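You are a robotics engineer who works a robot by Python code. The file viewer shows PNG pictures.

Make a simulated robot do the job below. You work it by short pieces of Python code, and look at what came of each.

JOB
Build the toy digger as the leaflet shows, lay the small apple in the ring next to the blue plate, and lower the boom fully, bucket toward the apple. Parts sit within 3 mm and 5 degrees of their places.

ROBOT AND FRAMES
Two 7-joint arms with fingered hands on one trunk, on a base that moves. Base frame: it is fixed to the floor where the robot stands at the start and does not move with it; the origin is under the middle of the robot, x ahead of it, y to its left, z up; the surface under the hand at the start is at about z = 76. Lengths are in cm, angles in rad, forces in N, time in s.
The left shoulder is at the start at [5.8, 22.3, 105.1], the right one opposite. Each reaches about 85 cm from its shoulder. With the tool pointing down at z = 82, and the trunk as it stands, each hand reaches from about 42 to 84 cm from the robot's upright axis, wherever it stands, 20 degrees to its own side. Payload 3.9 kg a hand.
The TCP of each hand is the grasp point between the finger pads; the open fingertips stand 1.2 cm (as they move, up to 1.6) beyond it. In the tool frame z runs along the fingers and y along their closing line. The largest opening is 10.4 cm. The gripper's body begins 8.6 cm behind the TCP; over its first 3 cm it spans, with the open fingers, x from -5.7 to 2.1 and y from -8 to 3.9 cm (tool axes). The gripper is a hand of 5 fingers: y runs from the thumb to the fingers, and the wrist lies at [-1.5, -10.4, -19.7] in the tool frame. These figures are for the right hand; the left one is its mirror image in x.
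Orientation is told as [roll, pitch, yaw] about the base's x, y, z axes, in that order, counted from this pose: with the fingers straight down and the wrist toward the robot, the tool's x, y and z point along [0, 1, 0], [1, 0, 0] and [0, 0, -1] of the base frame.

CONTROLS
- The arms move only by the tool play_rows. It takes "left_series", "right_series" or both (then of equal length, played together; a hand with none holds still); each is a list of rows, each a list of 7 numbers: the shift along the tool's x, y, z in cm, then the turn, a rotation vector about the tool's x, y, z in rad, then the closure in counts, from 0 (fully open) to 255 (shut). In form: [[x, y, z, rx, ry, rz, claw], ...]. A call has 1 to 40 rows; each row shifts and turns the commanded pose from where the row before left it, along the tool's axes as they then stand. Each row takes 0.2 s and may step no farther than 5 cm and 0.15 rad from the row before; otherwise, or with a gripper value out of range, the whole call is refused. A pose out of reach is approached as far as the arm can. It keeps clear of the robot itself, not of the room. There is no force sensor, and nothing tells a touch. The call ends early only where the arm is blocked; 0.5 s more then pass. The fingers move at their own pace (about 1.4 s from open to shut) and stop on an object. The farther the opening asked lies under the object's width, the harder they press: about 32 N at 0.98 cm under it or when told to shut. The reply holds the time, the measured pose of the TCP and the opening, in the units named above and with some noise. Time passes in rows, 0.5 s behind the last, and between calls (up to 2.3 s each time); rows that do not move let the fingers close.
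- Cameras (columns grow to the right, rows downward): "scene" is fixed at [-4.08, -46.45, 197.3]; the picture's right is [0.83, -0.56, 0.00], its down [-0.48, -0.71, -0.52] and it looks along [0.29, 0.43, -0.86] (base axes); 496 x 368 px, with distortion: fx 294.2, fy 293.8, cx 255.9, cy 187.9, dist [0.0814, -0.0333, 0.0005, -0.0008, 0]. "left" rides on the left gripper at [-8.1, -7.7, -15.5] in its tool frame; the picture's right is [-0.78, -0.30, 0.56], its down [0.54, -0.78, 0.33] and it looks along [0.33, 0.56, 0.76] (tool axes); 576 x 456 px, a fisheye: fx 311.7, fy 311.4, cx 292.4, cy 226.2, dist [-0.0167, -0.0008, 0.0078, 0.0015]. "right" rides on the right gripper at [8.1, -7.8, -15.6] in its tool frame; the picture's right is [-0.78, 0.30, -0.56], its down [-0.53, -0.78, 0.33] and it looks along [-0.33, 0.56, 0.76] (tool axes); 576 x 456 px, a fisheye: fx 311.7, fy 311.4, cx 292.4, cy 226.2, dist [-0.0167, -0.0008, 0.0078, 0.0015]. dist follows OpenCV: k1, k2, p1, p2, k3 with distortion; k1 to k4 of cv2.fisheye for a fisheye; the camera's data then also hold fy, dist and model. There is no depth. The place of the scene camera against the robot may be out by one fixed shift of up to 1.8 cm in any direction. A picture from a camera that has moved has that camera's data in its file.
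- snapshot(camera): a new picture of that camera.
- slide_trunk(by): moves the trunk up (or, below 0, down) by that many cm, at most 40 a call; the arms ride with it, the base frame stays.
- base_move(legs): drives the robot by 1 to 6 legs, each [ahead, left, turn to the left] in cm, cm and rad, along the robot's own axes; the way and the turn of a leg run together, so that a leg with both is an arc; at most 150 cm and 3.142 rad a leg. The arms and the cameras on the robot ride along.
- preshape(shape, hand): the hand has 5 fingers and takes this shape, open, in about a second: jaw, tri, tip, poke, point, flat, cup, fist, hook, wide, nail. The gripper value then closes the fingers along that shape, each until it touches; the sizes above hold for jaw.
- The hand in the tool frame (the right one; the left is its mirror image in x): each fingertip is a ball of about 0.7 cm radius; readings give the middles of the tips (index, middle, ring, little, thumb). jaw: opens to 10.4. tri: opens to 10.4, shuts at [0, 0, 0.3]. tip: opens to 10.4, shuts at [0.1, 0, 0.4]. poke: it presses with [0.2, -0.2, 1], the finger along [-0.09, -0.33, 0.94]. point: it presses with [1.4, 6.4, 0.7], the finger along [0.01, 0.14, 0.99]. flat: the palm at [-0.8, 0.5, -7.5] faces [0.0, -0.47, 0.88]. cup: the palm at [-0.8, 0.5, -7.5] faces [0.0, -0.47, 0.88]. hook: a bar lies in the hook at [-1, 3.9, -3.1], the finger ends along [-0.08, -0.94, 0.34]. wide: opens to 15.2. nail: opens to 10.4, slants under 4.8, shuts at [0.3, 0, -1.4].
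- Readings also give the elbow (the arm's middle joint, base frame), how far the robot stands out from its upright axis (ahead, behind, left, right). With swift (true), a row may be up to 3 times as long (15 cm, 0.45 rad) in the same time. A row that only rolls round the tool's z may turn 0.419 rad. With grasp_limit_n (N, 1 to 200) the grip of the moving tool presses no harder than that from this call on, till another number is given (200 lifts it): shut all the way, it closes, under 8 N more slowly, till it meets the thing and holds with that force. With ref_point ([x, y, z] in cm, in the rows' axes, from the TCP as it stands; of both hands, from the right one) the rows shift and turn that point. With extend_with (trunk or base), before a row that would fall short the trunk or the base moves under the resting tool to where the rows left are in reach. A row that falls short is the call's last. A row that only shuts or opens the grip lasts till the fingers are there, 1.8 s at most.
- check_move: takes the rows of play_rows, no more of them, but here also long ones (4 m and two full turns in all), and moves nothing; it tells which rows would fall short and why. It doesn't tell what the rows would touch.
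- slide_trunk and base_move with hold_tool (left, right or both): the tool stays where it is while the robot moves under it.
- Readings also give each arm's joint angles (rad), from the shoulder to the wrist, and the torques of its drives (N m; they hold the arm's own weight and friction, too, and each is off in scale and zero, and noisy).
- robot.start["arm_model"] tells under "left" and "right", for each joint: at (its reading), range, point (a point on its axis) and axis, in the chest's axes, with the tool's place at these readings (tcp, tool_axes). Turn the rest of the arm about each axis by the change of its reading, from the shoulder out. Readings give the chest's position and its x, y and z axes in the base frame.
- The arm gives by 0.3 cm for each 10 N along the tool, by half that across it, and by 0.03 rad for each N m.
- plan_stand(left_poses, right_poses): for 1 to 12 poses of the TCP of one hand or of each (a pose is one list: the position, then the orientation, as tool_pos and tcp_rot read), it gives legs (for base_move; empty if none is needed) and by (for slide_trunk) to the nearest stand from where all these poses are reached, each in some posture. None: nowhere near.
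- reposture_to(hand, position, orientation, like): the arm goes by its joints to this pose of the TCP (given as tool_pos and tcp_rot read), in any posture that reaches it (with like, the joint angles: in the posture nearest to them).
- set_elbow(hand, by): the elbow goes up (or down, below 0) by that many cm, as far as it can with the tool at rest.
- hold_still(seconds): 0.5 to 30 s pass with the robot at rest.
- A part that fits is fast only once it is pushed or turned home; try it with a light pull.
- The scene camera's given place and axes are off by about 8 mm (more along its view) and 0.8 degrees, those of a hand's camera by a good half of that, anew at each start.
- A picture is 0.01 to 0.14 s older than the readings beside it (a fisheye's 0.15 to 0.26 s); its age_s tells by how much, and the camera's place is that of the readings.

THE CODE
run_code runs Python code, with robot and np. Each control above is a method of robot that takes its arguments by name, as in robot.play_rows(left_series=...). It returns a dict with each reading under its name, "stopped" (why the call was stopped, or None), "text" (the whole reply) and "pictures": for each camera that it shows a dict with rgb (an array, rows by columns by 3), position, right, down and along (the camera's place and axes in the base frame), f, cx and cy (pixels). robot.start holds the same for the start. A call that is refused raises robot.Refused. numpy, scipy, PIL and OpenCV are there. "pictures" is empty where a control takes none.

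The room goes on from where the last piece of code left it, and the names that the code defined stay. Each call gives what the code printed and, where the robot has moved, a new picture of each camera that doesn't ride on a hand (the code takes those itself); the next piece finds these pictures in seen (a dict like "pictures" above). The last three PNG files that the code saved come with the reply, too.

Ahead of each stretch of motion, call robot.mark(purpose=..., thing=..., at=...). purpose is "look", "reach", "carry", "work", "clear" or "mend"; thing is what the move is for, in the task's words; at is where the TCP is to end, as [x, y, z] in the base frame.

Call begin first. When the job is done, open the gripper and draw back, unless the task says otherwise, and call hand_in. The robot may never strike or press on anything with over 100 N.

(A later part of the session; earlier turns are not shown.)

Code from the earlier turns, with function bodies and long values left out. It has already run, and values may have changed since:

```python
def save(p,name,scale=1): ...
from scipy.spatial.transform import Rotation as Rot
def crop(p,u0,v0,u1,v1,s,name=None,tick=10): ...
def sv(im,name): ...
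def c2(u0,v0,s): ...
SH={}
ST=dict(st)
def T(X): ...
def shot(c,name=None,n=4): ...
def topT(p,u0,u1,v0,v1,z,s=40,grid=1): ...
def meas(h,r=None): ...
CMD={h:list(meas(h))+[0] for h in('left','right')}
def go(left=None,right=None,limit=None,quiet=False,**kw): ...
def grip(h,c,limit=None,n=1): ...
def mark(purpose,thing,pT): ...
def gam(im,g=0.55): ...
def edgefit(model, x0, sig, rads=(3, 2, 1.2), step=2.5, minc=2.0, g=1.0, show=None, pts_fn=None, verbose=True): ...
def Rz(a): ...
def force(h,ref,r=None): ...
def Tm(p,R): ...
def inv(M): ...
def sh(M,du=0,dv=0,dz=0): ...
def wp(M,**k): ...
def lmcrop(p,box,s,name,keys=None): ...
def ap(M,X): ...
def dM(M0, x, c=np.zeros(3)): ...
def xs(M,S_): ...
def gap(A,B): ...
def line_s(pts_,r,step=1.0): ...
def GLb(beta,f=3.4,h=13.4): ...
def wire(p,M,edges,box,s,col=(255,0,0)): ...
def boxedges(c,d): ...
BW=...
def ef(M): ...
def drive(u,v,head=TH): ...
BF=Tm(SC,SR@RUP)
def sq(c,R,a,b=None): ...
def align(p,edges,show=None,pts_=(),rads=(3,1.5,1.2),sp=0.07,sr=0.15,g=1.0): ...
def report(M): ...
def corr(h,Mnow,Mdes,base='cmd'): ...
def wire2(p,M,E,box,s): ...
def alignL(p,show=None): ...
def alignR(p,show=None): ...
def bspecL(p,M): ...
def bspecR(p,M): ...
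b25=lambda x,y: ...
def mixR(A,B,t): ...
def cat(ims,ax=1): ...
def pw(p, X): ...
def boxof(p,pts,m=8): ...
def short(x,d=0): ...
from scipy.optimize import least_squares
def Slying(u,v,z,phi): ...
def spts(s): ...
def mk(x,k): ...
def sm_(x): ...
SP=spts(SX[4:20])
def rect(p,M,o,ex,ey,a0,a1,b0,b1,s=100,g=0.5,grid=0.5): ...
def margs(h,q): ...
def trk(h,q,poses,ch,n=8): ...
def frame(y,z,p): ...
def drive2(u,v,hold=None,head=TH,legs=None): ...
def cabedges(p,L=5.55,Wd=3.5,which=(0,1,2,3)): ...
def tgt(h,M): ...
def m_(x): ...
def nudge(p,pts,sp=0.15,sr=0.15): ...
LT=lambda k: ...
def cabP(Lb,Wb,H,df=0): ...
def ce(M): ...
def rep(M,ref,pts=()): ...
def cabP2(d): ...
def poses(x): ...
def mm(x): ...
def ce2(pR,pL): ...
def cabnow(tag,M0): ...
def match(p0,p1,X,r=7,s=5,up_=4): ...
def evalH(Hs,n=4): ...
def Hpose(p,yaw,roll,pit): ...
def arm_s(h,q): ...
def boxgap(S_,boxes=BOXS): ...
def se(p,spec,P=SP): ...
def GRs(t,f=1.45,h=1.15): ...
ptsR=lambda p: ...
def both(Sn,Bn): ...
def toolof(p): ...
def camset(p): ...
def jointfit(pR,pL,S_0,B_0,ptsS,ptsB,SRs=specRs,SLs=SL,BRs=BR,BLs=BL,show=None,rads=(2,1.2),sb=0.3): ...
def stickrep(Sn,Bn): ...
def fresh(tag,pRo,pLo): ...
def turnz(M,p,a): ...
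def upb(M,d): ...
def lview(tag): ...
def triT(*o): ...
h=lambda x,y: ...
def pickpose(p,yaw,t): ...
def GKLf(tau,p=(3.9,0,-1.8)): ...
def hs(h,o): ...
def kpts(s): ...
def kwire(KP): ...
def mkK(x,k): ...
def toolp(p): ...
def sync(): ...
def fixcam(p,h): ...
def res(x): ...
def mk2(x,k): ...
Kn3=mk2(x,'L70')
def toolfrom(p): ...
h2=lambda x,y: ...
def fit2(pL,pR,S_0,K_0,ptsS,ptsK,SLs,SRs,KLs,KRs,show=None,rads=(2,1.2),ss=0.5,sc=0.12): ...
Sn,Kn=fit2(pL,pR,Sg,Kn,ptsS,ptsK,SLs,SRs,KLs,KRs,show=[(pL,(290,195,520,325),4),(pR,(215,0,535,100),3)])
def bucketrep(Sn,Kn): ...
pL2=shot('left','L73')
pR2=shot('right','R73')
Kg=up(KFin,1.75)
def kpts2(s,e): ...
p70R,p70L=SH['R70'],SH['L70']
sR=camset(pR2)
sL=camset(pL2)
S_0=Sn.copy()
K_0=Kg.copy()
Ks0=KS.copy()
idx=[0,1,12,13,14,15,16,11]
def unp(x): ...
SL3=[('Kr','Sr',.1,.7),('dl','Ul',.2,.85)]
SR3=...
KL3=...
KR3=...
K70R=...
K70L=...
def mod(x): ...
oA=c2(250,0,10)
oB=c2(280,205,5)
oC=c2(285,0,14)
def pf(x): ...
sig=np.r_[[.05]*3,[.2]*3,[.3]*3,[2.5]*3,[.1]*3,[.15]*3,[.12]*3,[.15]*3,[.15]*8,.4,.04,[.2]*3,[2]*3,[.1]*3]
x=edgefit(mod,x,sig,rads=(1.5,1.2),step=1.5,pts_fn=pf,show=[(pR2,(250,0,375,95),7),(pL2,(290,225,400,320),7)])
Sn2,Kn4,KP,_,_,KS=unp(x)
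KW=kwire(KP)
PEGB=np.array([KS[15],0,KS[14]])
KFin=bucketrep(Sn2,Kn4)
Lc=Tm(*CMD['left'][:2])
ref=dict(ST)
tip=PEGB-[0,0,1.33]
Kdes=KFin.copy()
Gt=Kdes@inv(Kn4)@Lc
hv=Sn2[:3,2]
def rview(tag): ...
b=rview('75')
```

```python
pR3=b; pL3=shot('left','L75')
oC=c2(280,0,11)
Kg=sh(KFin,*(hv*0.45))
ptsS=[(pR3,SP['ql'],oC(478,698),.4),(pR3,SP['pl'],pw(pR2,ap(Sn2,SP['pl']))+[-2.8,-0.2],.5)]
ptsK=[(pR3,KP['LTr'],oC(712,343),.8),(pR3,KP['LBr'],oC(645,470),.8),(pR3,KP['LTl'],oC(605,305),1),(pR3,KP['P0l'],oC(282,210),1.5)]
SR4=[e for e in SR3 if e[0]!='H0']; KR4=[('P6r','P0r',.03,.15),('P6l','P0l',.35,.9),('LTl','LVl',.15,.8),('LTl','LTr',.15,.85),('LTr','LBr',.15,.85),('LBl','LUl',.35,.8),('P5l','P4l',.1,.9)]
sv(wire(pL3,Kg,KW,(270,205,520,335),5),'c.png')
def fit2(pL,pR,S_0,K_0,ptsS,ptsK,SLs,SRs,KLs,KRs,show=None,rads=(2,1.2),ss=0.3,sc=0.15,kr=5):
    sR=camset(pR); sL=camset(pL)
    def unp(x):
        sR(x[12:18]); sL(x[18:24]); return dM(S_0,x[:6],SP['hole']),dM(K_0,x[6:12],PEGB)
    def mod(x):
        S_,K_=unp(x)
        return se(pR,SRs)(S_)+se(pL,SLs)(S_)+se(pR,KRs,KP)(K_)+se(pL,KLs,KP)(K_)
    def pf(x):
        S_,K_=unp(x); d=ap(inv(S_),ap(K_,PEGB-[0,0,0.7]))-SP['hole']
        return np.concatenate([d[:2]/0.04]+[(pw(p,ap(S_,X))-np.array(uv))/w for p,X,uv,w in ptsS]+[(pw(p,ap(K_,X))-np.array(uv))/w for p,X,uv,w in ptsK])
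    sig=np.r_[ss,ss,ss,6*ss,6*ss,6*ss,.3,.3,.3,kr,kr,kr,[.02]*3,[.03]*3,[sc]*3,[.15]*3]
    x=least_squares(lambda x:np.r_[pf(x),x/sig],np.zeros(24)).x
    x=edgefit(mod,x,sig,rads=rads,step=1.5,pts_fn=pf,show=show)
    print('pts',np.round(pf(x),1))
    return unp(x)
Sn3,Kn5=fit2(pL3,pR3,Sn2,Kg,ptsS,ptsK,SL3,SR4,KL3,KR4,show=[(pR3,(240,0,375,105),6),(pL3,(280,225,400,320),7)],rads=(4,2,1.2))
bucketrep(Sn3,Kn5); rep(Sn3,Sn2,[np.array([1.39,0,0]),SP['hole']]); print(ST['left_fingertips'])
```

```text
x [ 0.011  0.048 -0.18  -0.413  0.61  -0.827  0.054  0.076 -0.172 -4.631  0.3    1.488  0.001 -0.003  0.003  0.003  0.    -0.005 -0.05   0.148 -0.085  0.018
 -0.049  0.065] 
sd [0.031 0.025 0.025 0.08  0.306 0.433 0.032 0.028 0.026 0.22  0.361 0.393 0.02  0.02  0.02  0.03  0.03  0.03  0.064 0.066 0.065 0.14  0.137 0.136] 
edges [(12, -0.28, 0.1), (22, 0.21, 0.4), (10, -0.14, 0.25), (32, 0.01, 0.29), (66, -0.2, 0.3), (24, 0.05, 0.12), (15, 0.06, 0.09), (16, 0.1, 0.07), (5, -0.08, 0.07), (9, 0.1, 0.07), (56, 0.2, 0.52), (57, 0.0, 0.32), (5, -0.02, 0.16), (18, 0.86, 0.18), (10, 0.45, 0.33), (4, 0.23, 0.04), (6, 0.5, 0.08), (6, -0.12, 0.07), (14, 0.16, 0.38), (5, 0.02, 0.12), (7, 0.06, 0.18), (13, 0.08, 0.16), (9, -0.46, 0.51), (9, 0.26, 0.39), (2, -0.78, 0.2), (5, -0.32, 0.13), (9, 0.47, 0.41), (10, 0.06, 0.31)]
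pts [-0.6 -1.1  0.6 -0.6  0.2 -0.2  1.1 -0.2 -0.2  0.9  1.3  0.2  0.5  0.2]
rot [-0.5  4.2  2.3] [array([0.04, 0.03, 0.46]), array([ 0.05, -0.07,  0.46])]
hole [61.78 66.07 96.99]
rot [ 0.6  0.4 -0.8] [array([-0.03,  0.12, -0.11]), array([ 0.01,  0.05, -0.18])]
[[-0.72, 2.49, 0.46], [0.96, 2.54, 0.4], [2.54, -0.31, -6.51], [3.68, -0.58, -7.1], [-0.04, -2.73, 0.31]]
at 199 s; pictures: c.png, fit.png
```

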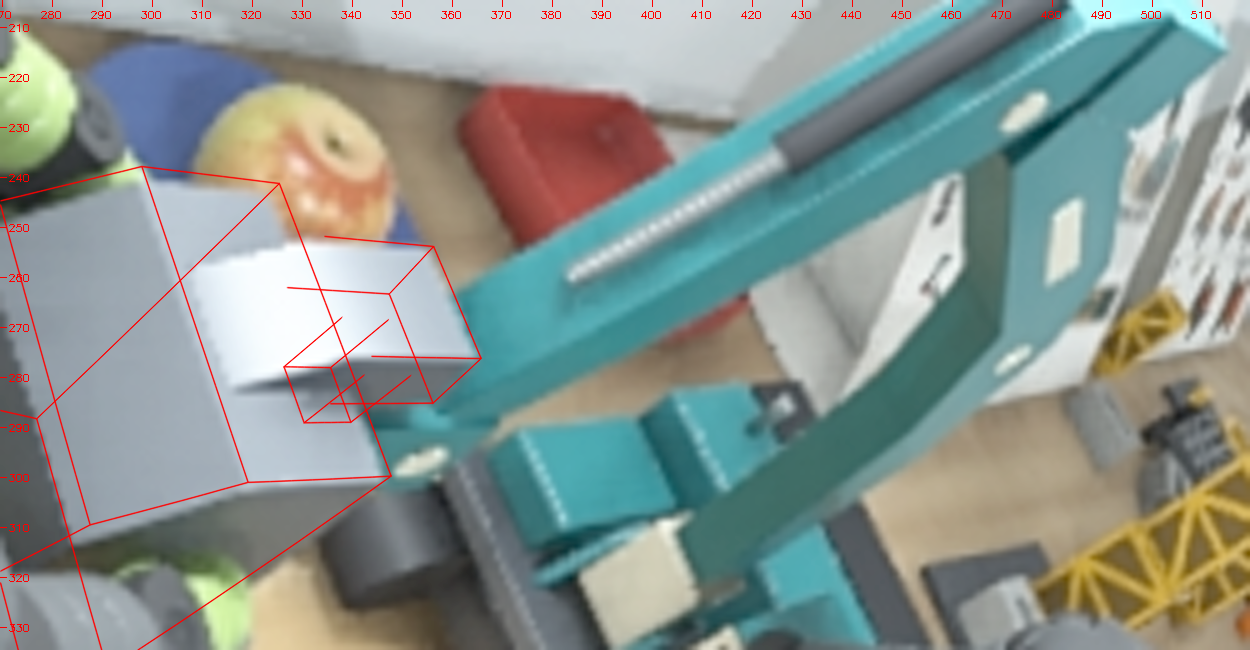

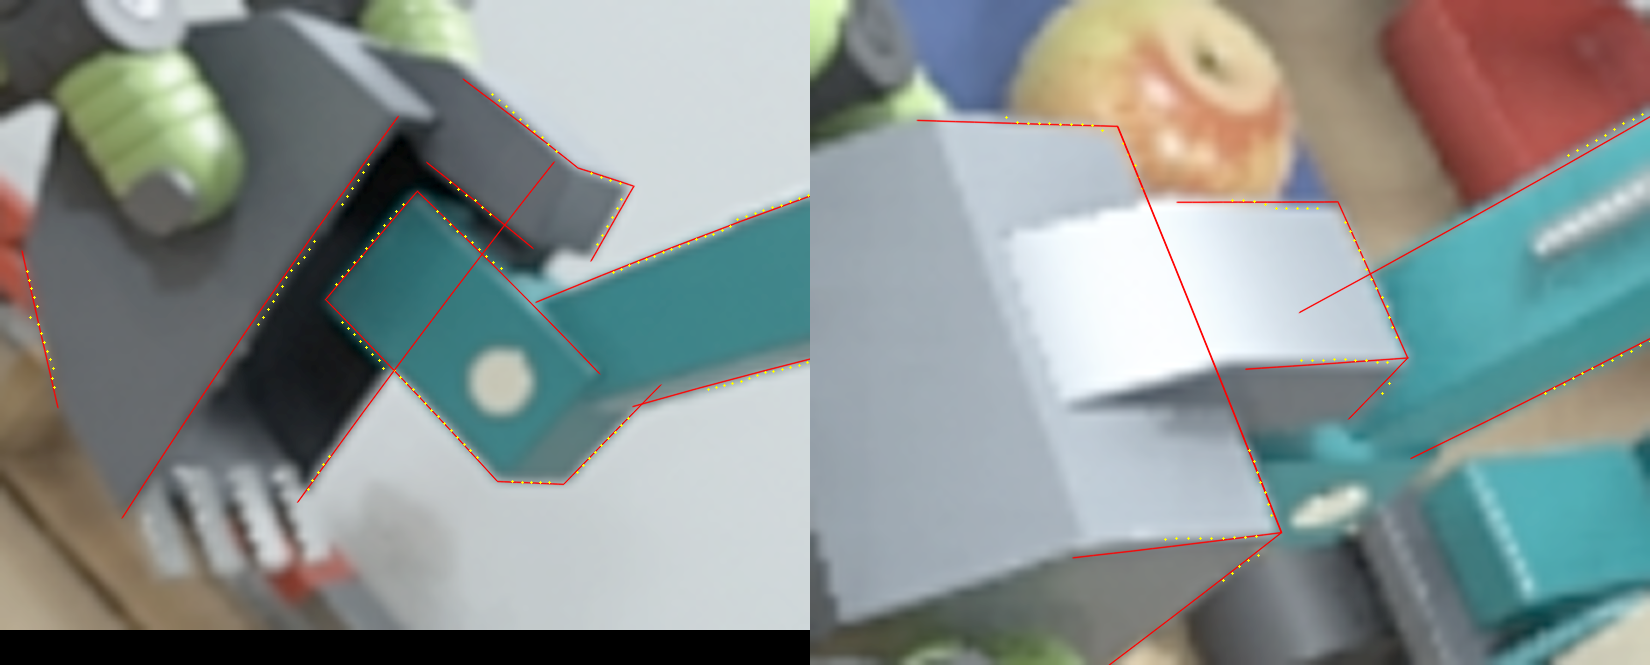

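```python
Lc=Tm(*CMD['left'][:2])
pc=ap(Kn5,PEGB-[0,0,0.8])
def turn(M,p,axis,a): return Tm(p,np.eye(3))@Tm([0,0,0],Rot.from_rotvec(np.radians(a)*np.array(axis)).as_matrix())@Tm(-p,np.eye(3))@M
G1=turn(turn(Lc,pc,Sn3[:3,1],-5.0),pc,hv,-1.3)
print(np.round(G1[:3,3]-Lc[:3,3],2))
r=go(left=[wp(sh(G1,*(hv*-0.1)),t=0.8),wp(sh(G1,*(hv*-0.45)),t=0.6)])
force('left',ref)
b=rview('76')
```

```text
[0.07 0.07 0.26]
t 199.7 stopped None base [-5.68, 55.92, 0.117] chest [-3.48, 56.36, 105.43]
left T [62.   69.43 95.6 ] rpyT [-62.5   0.8  -2.6] open 3.63 q [1.504, 0.969, -1.269, 1.627, 1.939, -0.569, 0.742] elbT [ 27. 104. 101.]
  err [-0.07  0.45  0.08] [-0.52  0.18  0.31] tq [13.0, -0.42, 5.49, 2.34, 0.22, 0.21, -0.02]
F(table) [-4.2  3.8  2.1] M [-0.19 -0.52  1.04] at(tool) [ -1.9  13.3 -14. ]
cam [0. 0.] stick px [[-2.2  0.5]
 [-3.2 -1. ]] lug px [-16.8  17.2] per cm down [-8.5  8.7]
at 200 s; pictures: scene, a.png
```

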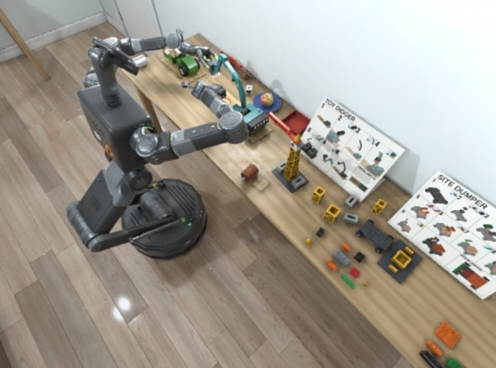

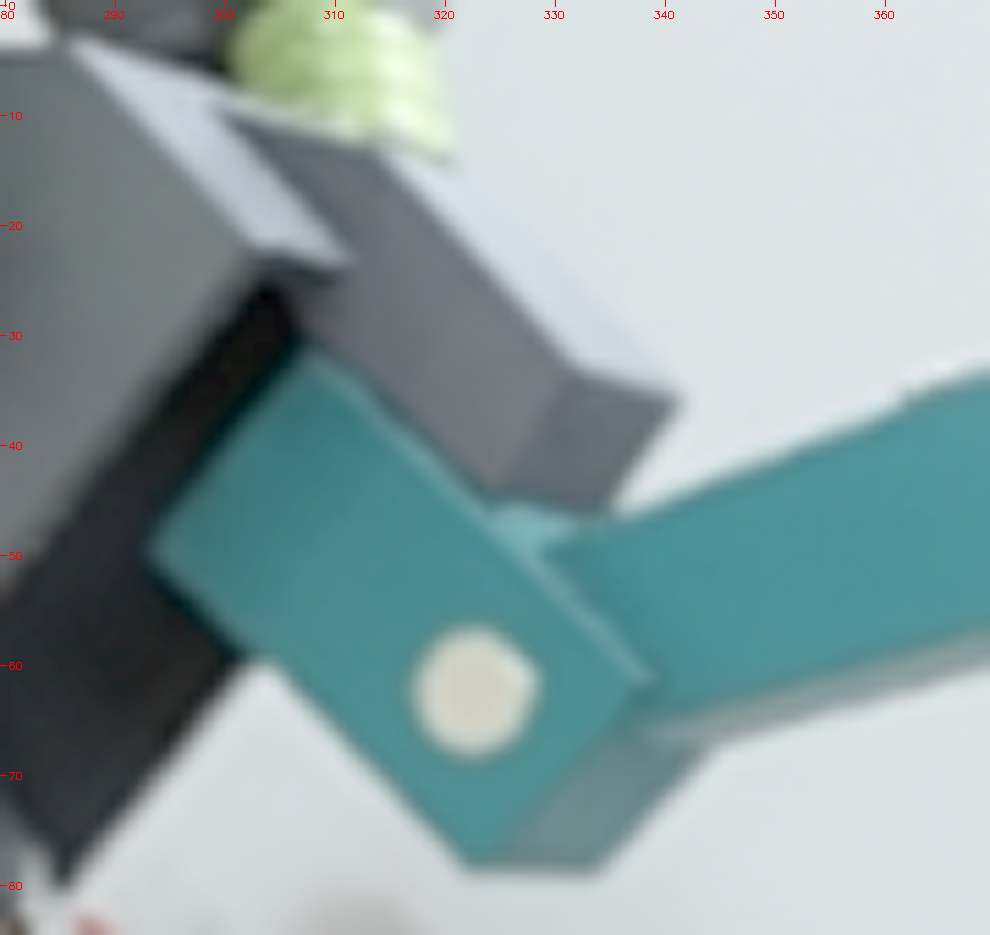

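```python
def seatfit(tag,b,Sg,Kg,dl=None):
    pL_=shot('left','L'+tag)
    ptsS=[(b,SP[k],match(pR2,b,ap(Sn2,SP[k]),r=8,s=12),.4) for k in ('ql','pl')]
    ptsK=[(b,KP['LTr'],match(pR2,b,ap(Kn4,KP['LTr']),r=5,s=24),.8)]
    KR5=[('P6r','P0r',.03,.15),('P6l','P0l',.35,.9),('LTl','LTr',.15,.85),('LTr','LBr',.15,.75),('P5l','P4l',.1,.9),('P3l','P4l',.1,.5)]
    S_,K_=fit2(pL_,b,Sg,Kg,ptsS,ptsK,SL3,[e for e in SR4 if e[:2]!=('Gl','Hl')],KL3,KR5,show=[(b,(230,0,375,115),6),(pL_,(280,225,400,320),7)],rads=(3,2,1.2),kr=3)
    bucketrep(S_,K_); return S_,K_
Sn4,Kn6=seatfit('76',b,Sn3,Sn3@Tm(SP['hole']-PEGB,np.eye(3)))
rep(Sn4,Sn2,[np.array([1.39,0,0]),SP['hole']])
```

```text
x [-0.032  0.057  0.014  0.049 -0.64   0.059 -0.011  0.027 -0.01   0.728  0.139 -0.375 -0.    -0.003  0.001  0.004  0.    -0.005  0.015  0.141 -0.066 -0.047
 -0.017  0.092] 
sd [0.032 0.025 0.025 0.086 0.319 0.453 0.032 0.028 0.03  0.21  0.379 0.345 0.02  0.02  0.02  0.03  0.03  0.03  0.063 0.066 0.068 0.14  0.137 0.135] 
edges [(12, -0.32, 0.07), (22, 0.16, 0.33), (32, -0.08, 0.26), (66, -0.29, 0.32), (24, 0.04, 0.17), (15, -0.06, 0.2), (16, 0.03, 0.08), (5, -0.32, 0.08), (9, 0.13, 0.1), (58, 0.27, 0.62), (60, -0.06, 0.26), (5, 0.07, 0.11), (3, 0.64, 0.3), (4, 0.01, 0.12), (5, 0.17, 0.01), (10, 0.03, 0.49), (6, 0.11, 0.15), (5, 0.26, 0.14), (7, -0.19, 0.09), (12, 0.09, 0.16), (9, 0.1, 0.44), (9, -0.25, 0.09), (4, -0.17, 0.23), (4, -0.02, 0.16), (9, 0.33, 0.24), (10, 0.19, 0.31)]
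pts [-0.5 -0.3 -0.9 -0.3 -0.2 -0.3 -0.3  0.3]
rot [ 0.8 -0.6 -0.4] [array([ 0.02, -0.03, -0.02]), array([ 0.  , -0.01, -0.02])]
hole [61.75 66.13 97.  ]
rot [-0.   0.4 -0.8] [array([-0.14,  0.17, -0.11]), array([-0.02,  0.11, -0.17])]
at 200 s; pictures: fit.png
```

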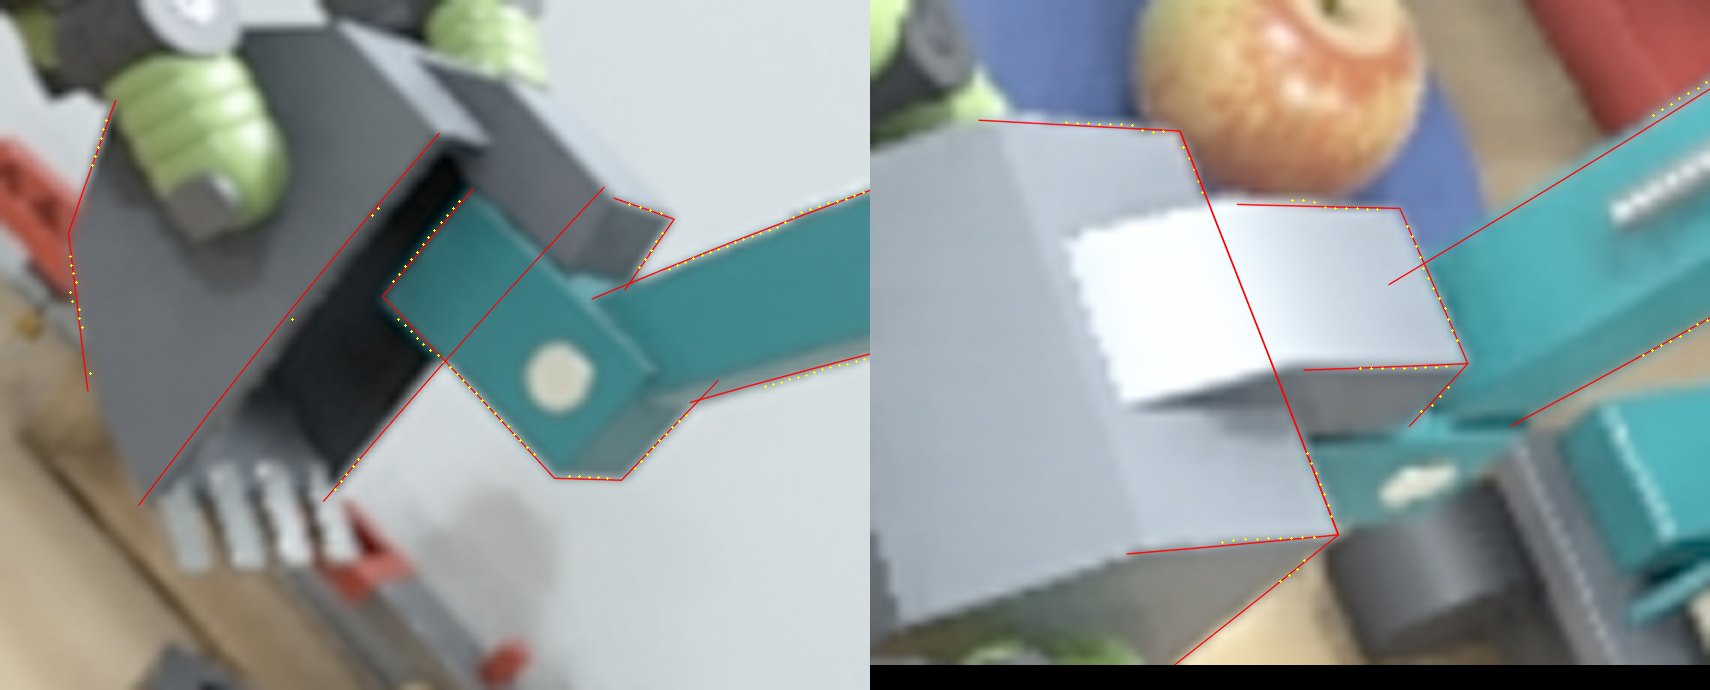

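```python
mark('clear','bucket',[55,80,102])
r=grip('left',110,n=2)
b=rview('77')
Sn5,Kn7=seatfit('77',b,Sn4,Kn6)
rep(Sn5,Sn4,[np.array([1.39,0,0]),SP['hole']])
```

```text
t 201.5 stopped None base [-5.68, 55.92, 0.117] chest [-3.6, 56.12, 105.43]
left T [62.11 69.37 95.58] rpyT [-62.2   1.   -2.6] open 5.96 q [1.506, 0.969, -1.274, 1.632, 1.934, -0.567, 0.747] elbT [ 27. 104. 101.]
  err [0.03 0.39 0.06] [-0.28  0.4   0.31] tq [13.95, 2.19, 7.13, 1.04, 0.2, 0.81, 0.03]
cam [0. 0.] stick px [[-2.5  0.8]
 [-3.8 -0.8]] lug px [-17.2  17.5] per cm down [-8.5  8.7]
x [ 0.048  0.017 -0.043 -0.067  0.279 -0.047  0.061  0.018 -0.034 -0.031 -1.021  1.142 -0.001 -0.     0.002  0.002  0.001 -0.001  0.034 -0.006 -0.093 -0.003
 -0.057  0.039] 
sd [0.032 0.025 0.025 0.086 0.317 0.451 0.033 0.028 0.03  0.21  0.366 0.311 0.02  0.02  0.02  0.03  0.03  0.03  0.062 0.064 0.065 0.14  0.138 0.135] 
edges [(12, -0.36, 0.15), (22, 0.2, 0.32), (32, -0.03, 0.27), (66, -0.24, 0.3), (24, 0.03, 0.18), (15, 0.02, 0.11), (16, 0.06, 0.08), (5, -0.2, 0.03), (9, 0.11, 0.09), (61, 0.31, 0.55), (62, -0.08, 0.28), (5, -0.01, 0.09), (8, 0.78, 0.65), (4, 0.1, 0.05), (5, 0.33, 0.08), (12, 0.21, 0.45), (3, 0.11, 0.34), (5, 0.29, 0.15), (7, -0.06, 0.09), (13, -0.09, 0.13), (9, -0.02, 0.44), (9, -0.2, 0.33), (4, -0.16, 0.21), (5, 0.0, 0.11), (9, 0.17, 0.15), (10, 0.03, 0.16)]
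pts [-0.5 -1.  -0.7 -0.4 -0.3 -0.4  0.1 -0.1]
rot [-0.5 -0.7  0.8] [array([ 0.03, -0.03, -0.01]), array([ 0.05, -0.01, -0.01])]
hole [61.8  66.15 96.96]
rot [ 0.3  0.1 -0. ] [array([ 0.08,  0.03, -0.03]), array([ 0.05,  0.02, -0.04])]
at 202 s; pictures: scene, a.png, fit.png
```

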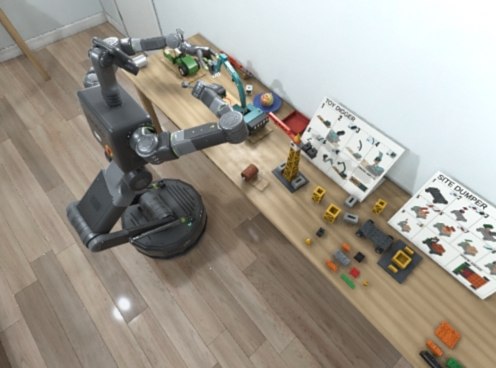

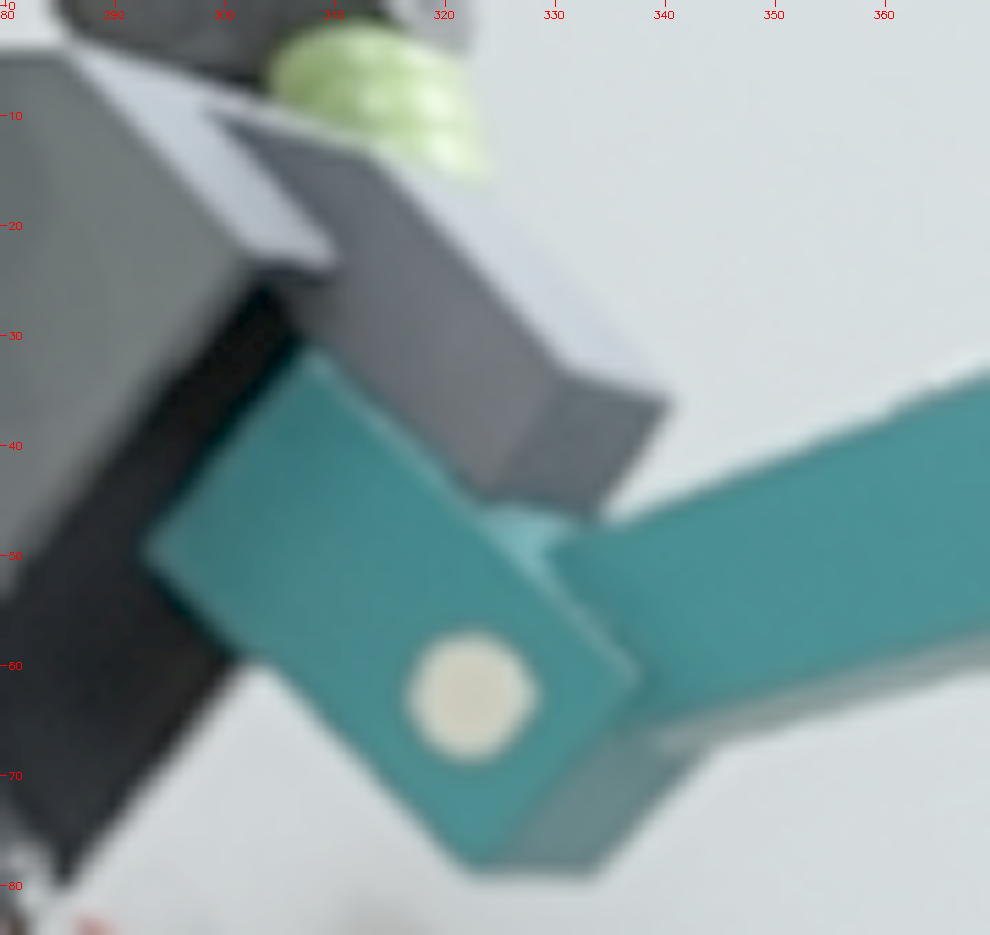

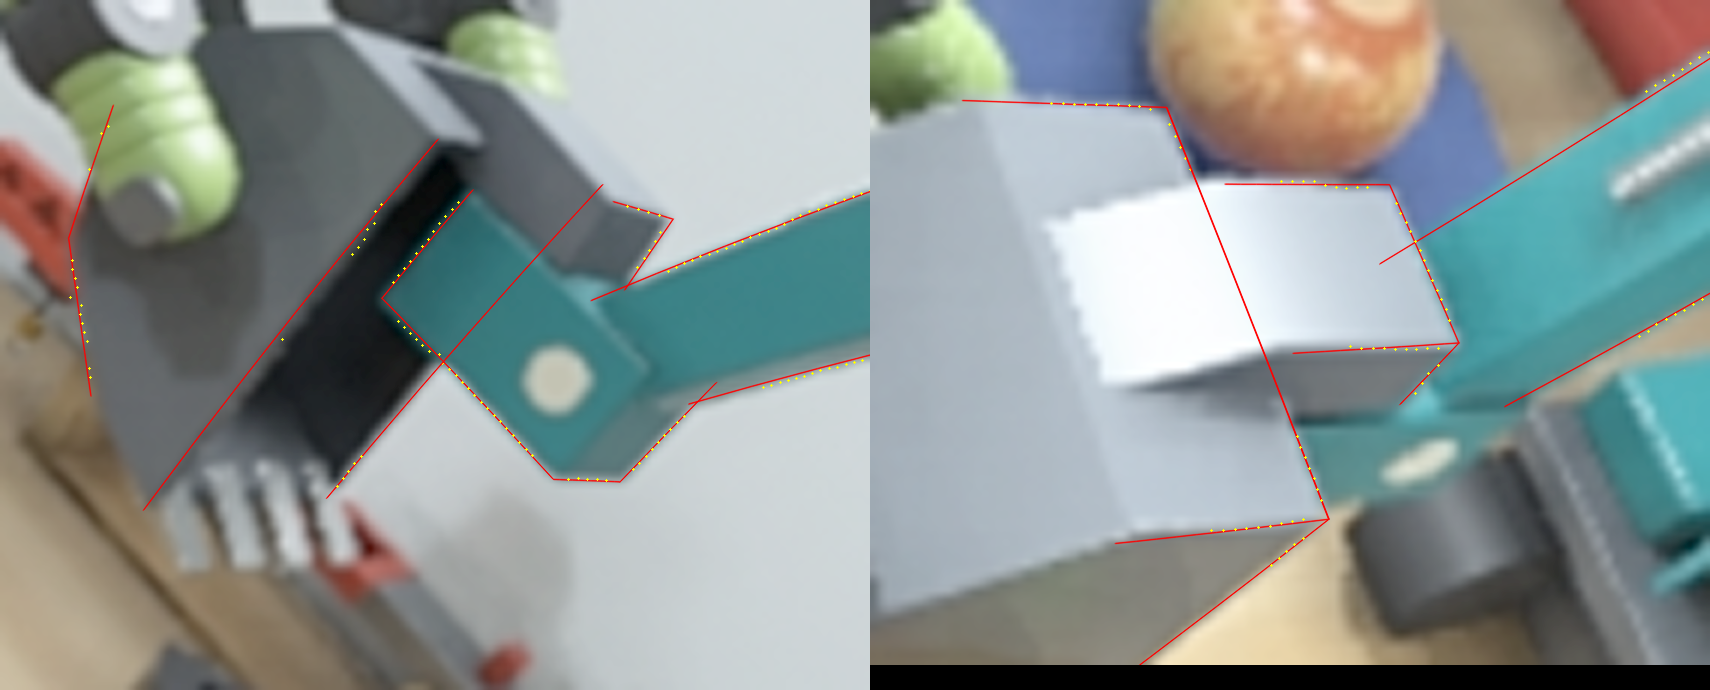

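```python
ims=[]
AC=np.array([78.71,44.9,79.53])
def circ(c,r,n=36,ax=((1,0,0),(0,1,0))):
    P=[np.array(c)+r*(np.cos(a)*np.array(ax[0])+np.sin(a)*np.array(ax[1])) for a in np.linspace(0,2*np.pi,n+1)]
    return list(zip(P[:-1],P[1:]))
def sil(p,c,r):
    d=c-T(p['position']); d/=np.linalg.norm(d); a=np.cross(d,[0,0,1]); a/=np.linalg.norm(a); return circ(c,r,ax=(a,np.cross(d,a)))
for k in ('L28','L52','L66','L50'):
    p=SH[k]; E=sil(p,AC,3.0)+circ((78.5,45,77.3),7.5)
    b=boxof(p,[e[0] for e in E],12); s=int(640/max(b[2]-b[0],b[3]-b[1])); ims.append(wire(p,np.eye(4),E,b,s)); print(k,b,s)
cat([cat(ims[:2]),cat(ims[2:])],0).save('a.png')
cat([topT(SH['L28'],50,92,15,75,75.75,s=14,grid=5),topT(SH['L50'],50,92,15,75,75.75,s=14,grid=5)]).save('b.png')
```

```text
L28 [355, 84, 459, 214] 4
L52 [376, 116, 470, 194] 6
L66 [188, 360, 289, 424] 6
L50 [143, 71, 242, 149] 6
at 202 s; pictures: a.png, b.png
```

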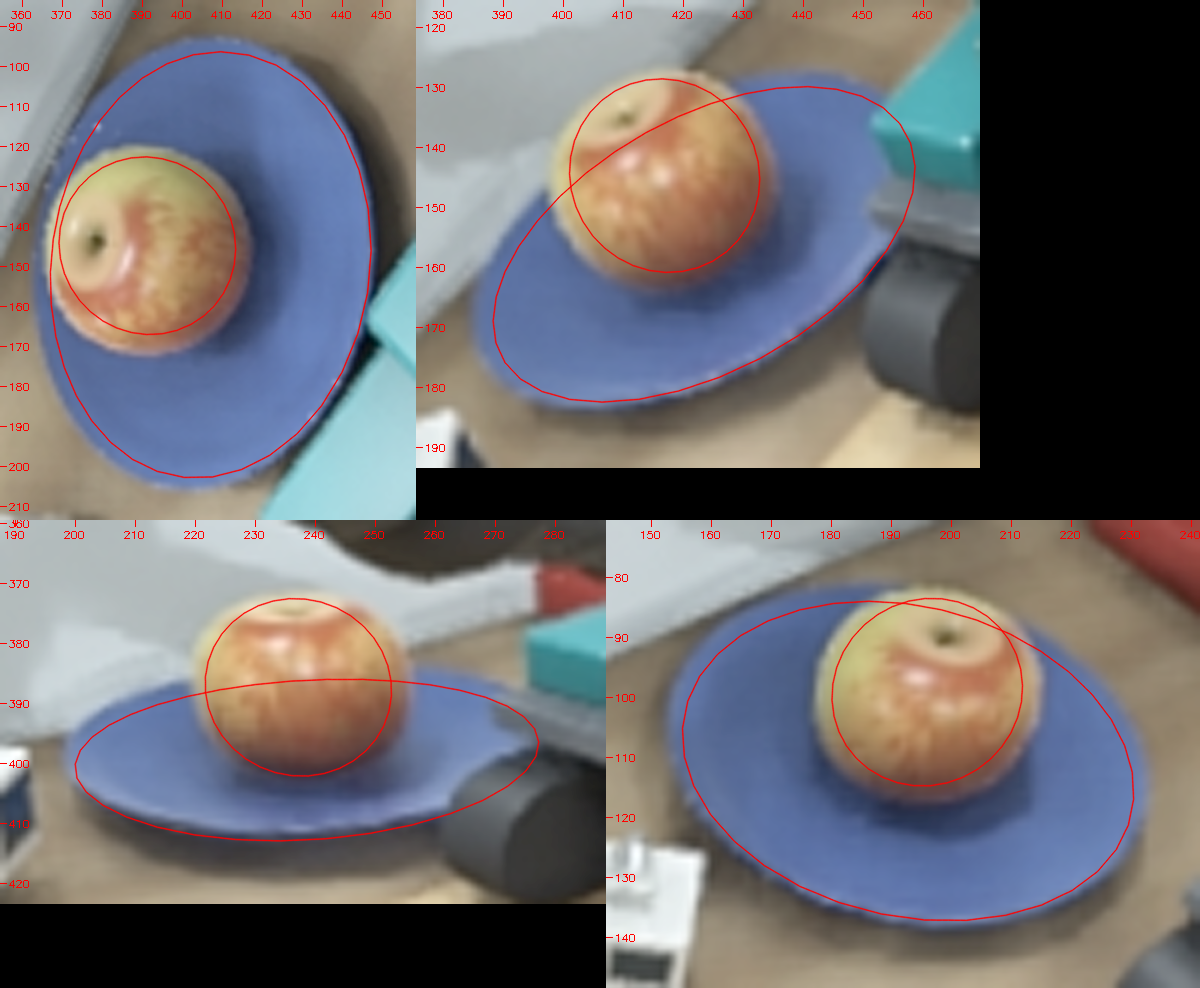

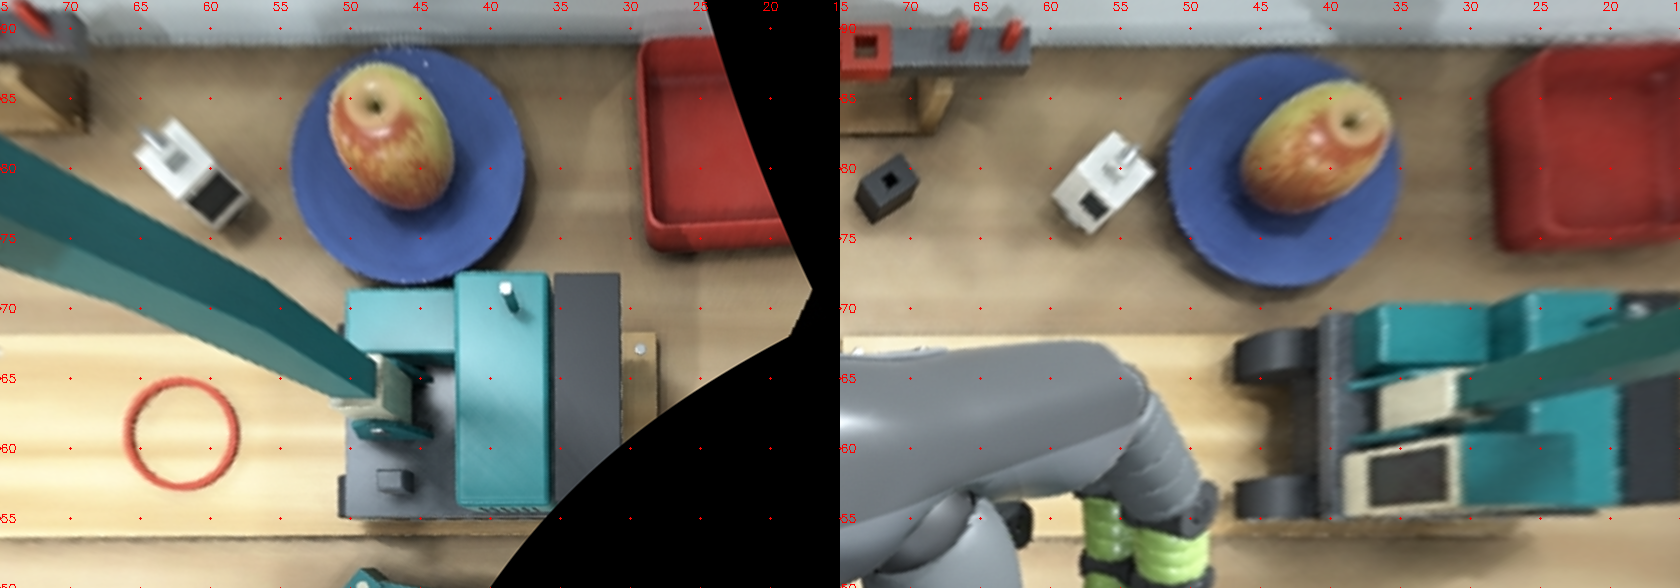

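```python
p=SH['R57']
o=None
nudge(p,[(LT(k),match(SH['R52'],p,LT(k),r=6 if k!='ring' else 26,s=5),.5) for k in ('rscrew2','rscrew1','screwFN','ring')])
im=topT(SH['R52'],52,70,27,52,85.8,s=40,grid=1)
im2=topT(SH['R52'],52,70,27,52,82.2,s=40,grid=1)
cat([im,im2],0).save('a.png')
p=SH['L77']; E=[(ap(BF,a),ap(BF,b)) for a,b in BW]
b_=boxof(p,[e[0] for e in E],25); print(b_)
sv(wire(p,np.eye(4),E,b_,6),'b.png')
lmcrop(p,(250,280,480,456),5,'c.png',keys=['exhaust','ring','screwFN','sock1','sock2','cheek1','deck near front','deck far front','hubF','hub','cwT2'])
```

```text
nudge [ 0.13 -0.08  0.05 -0.05 -0.1   0.05] [-0.4  0.7 -0.4 -0.5  0.1  0.3  0.9 -0.8]
[387, 166, 540, 337]
at 202 s; pictures: a.png, b.png, c.png
```

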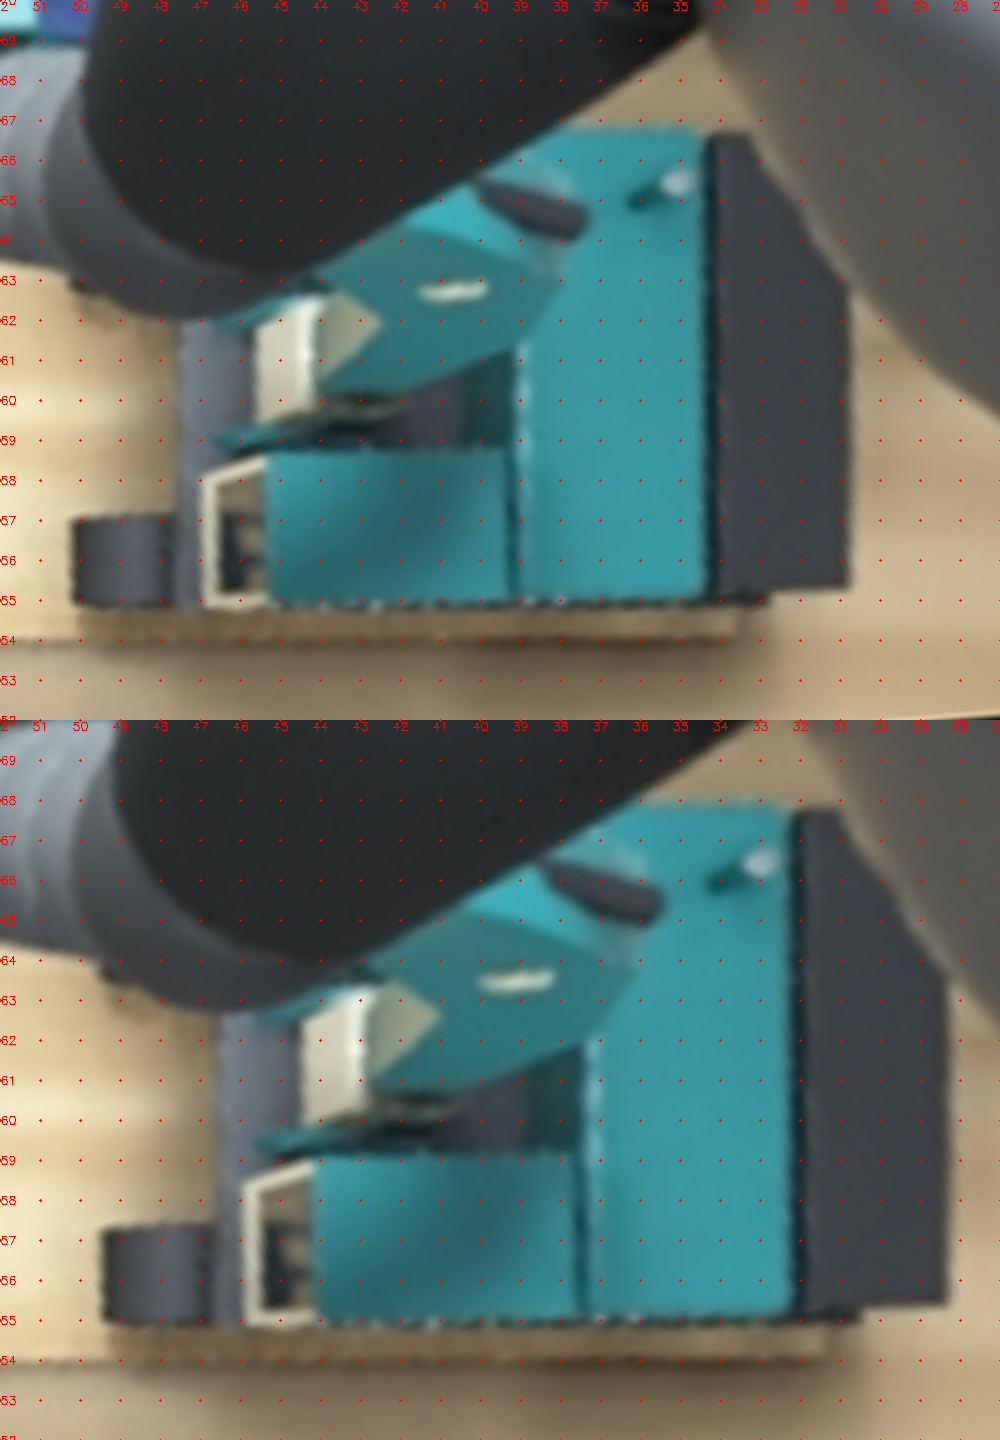

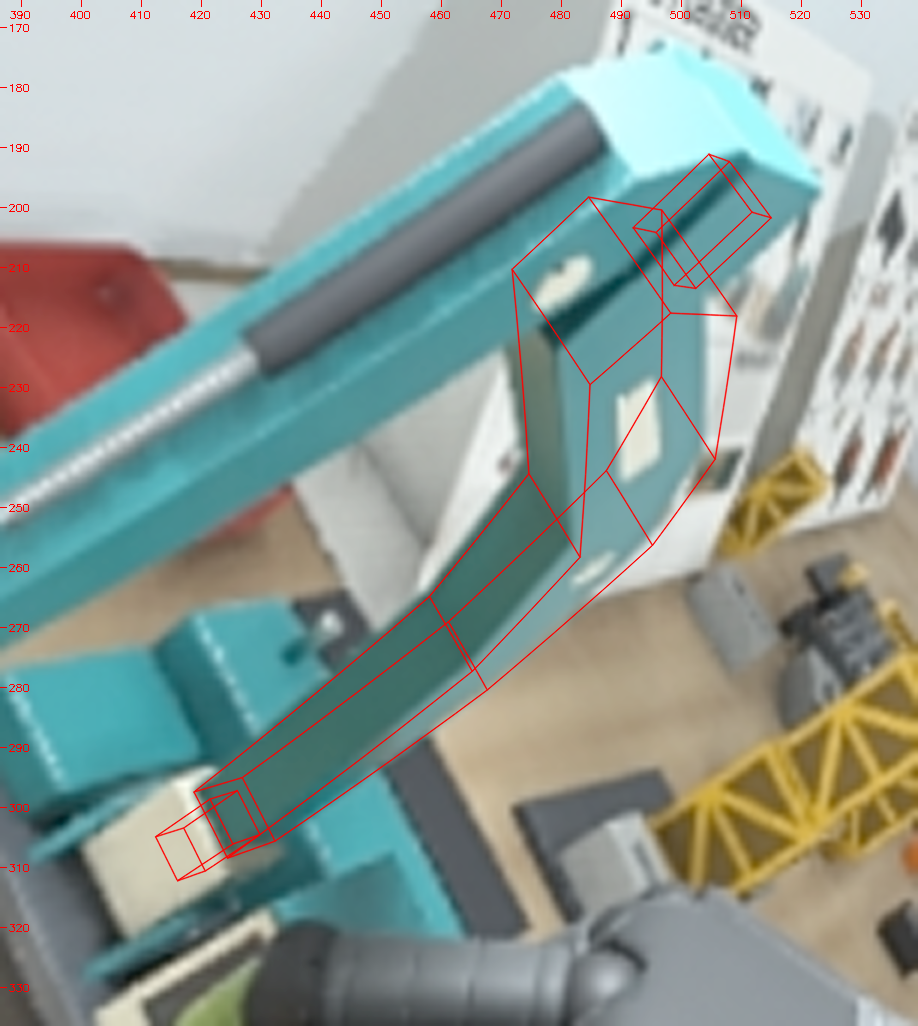

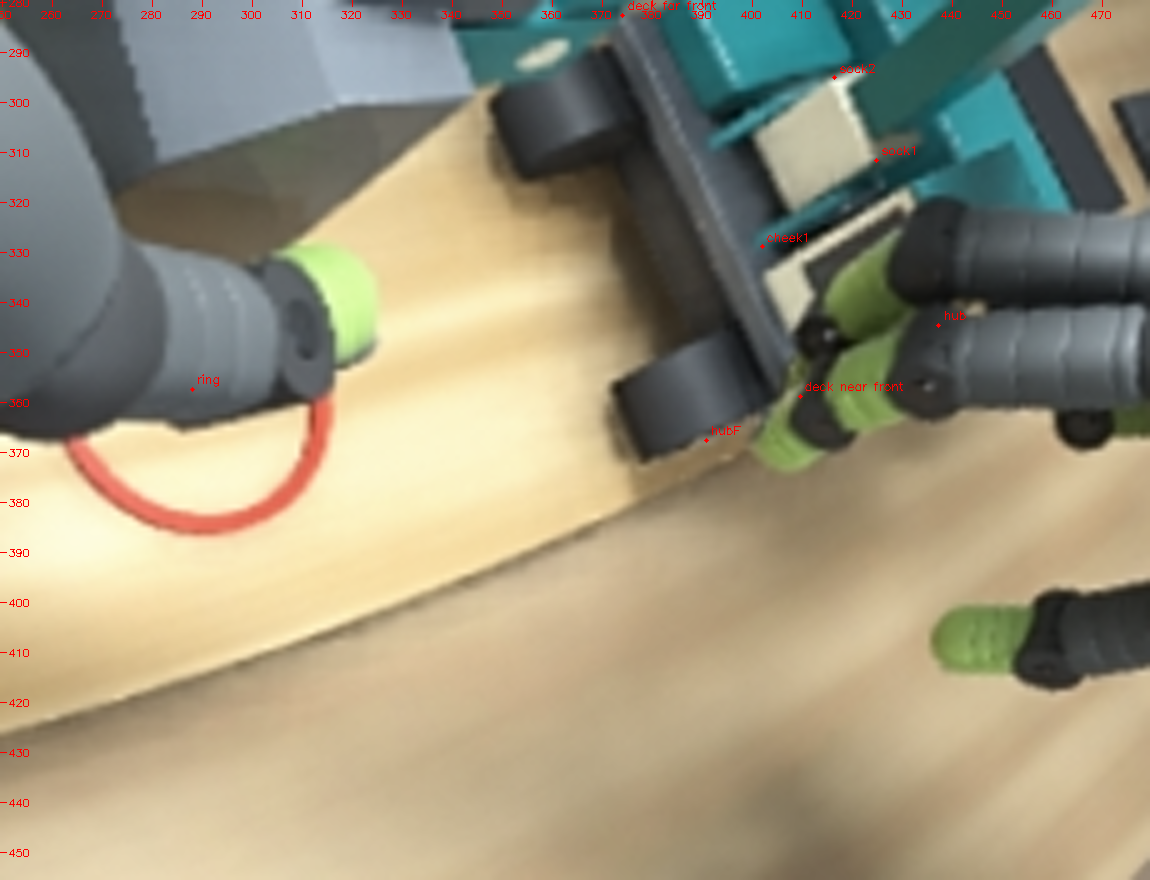

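```python
import inspect
s=shot('scene','s_end0'); save(s,'a.png',2)
l=shot('left','l_end0'); save(l,'b.png',2)
r_=shot('right','r_end0'); save(r_,'c.png',2)
for h in CMD: print(h, meas(h)[0].round(2), np.round(ST[h+'_joint angles'],2), T(ST[h+'_elbow']).round(1))
print(ST['trunk travel left (down, up)'], ST['stands out'])
```

```text
left [62.11 69.37 95.58] [ 1.51  0.97 -1.27  1.63  1.93 -0.57  0.75] [ 26.8 104.4 100.9]
right [51.13 53.4  89.27] [ 2.02  0.61 -1.8   2.1  -2.19  1.05 -1.84] [ 34.   16.6 112.1]
[-17.2, 21.9] [67.7, 42.4, 55.6, 46.2]
at 202 s; pictures: a.png, b.png, c.png
```

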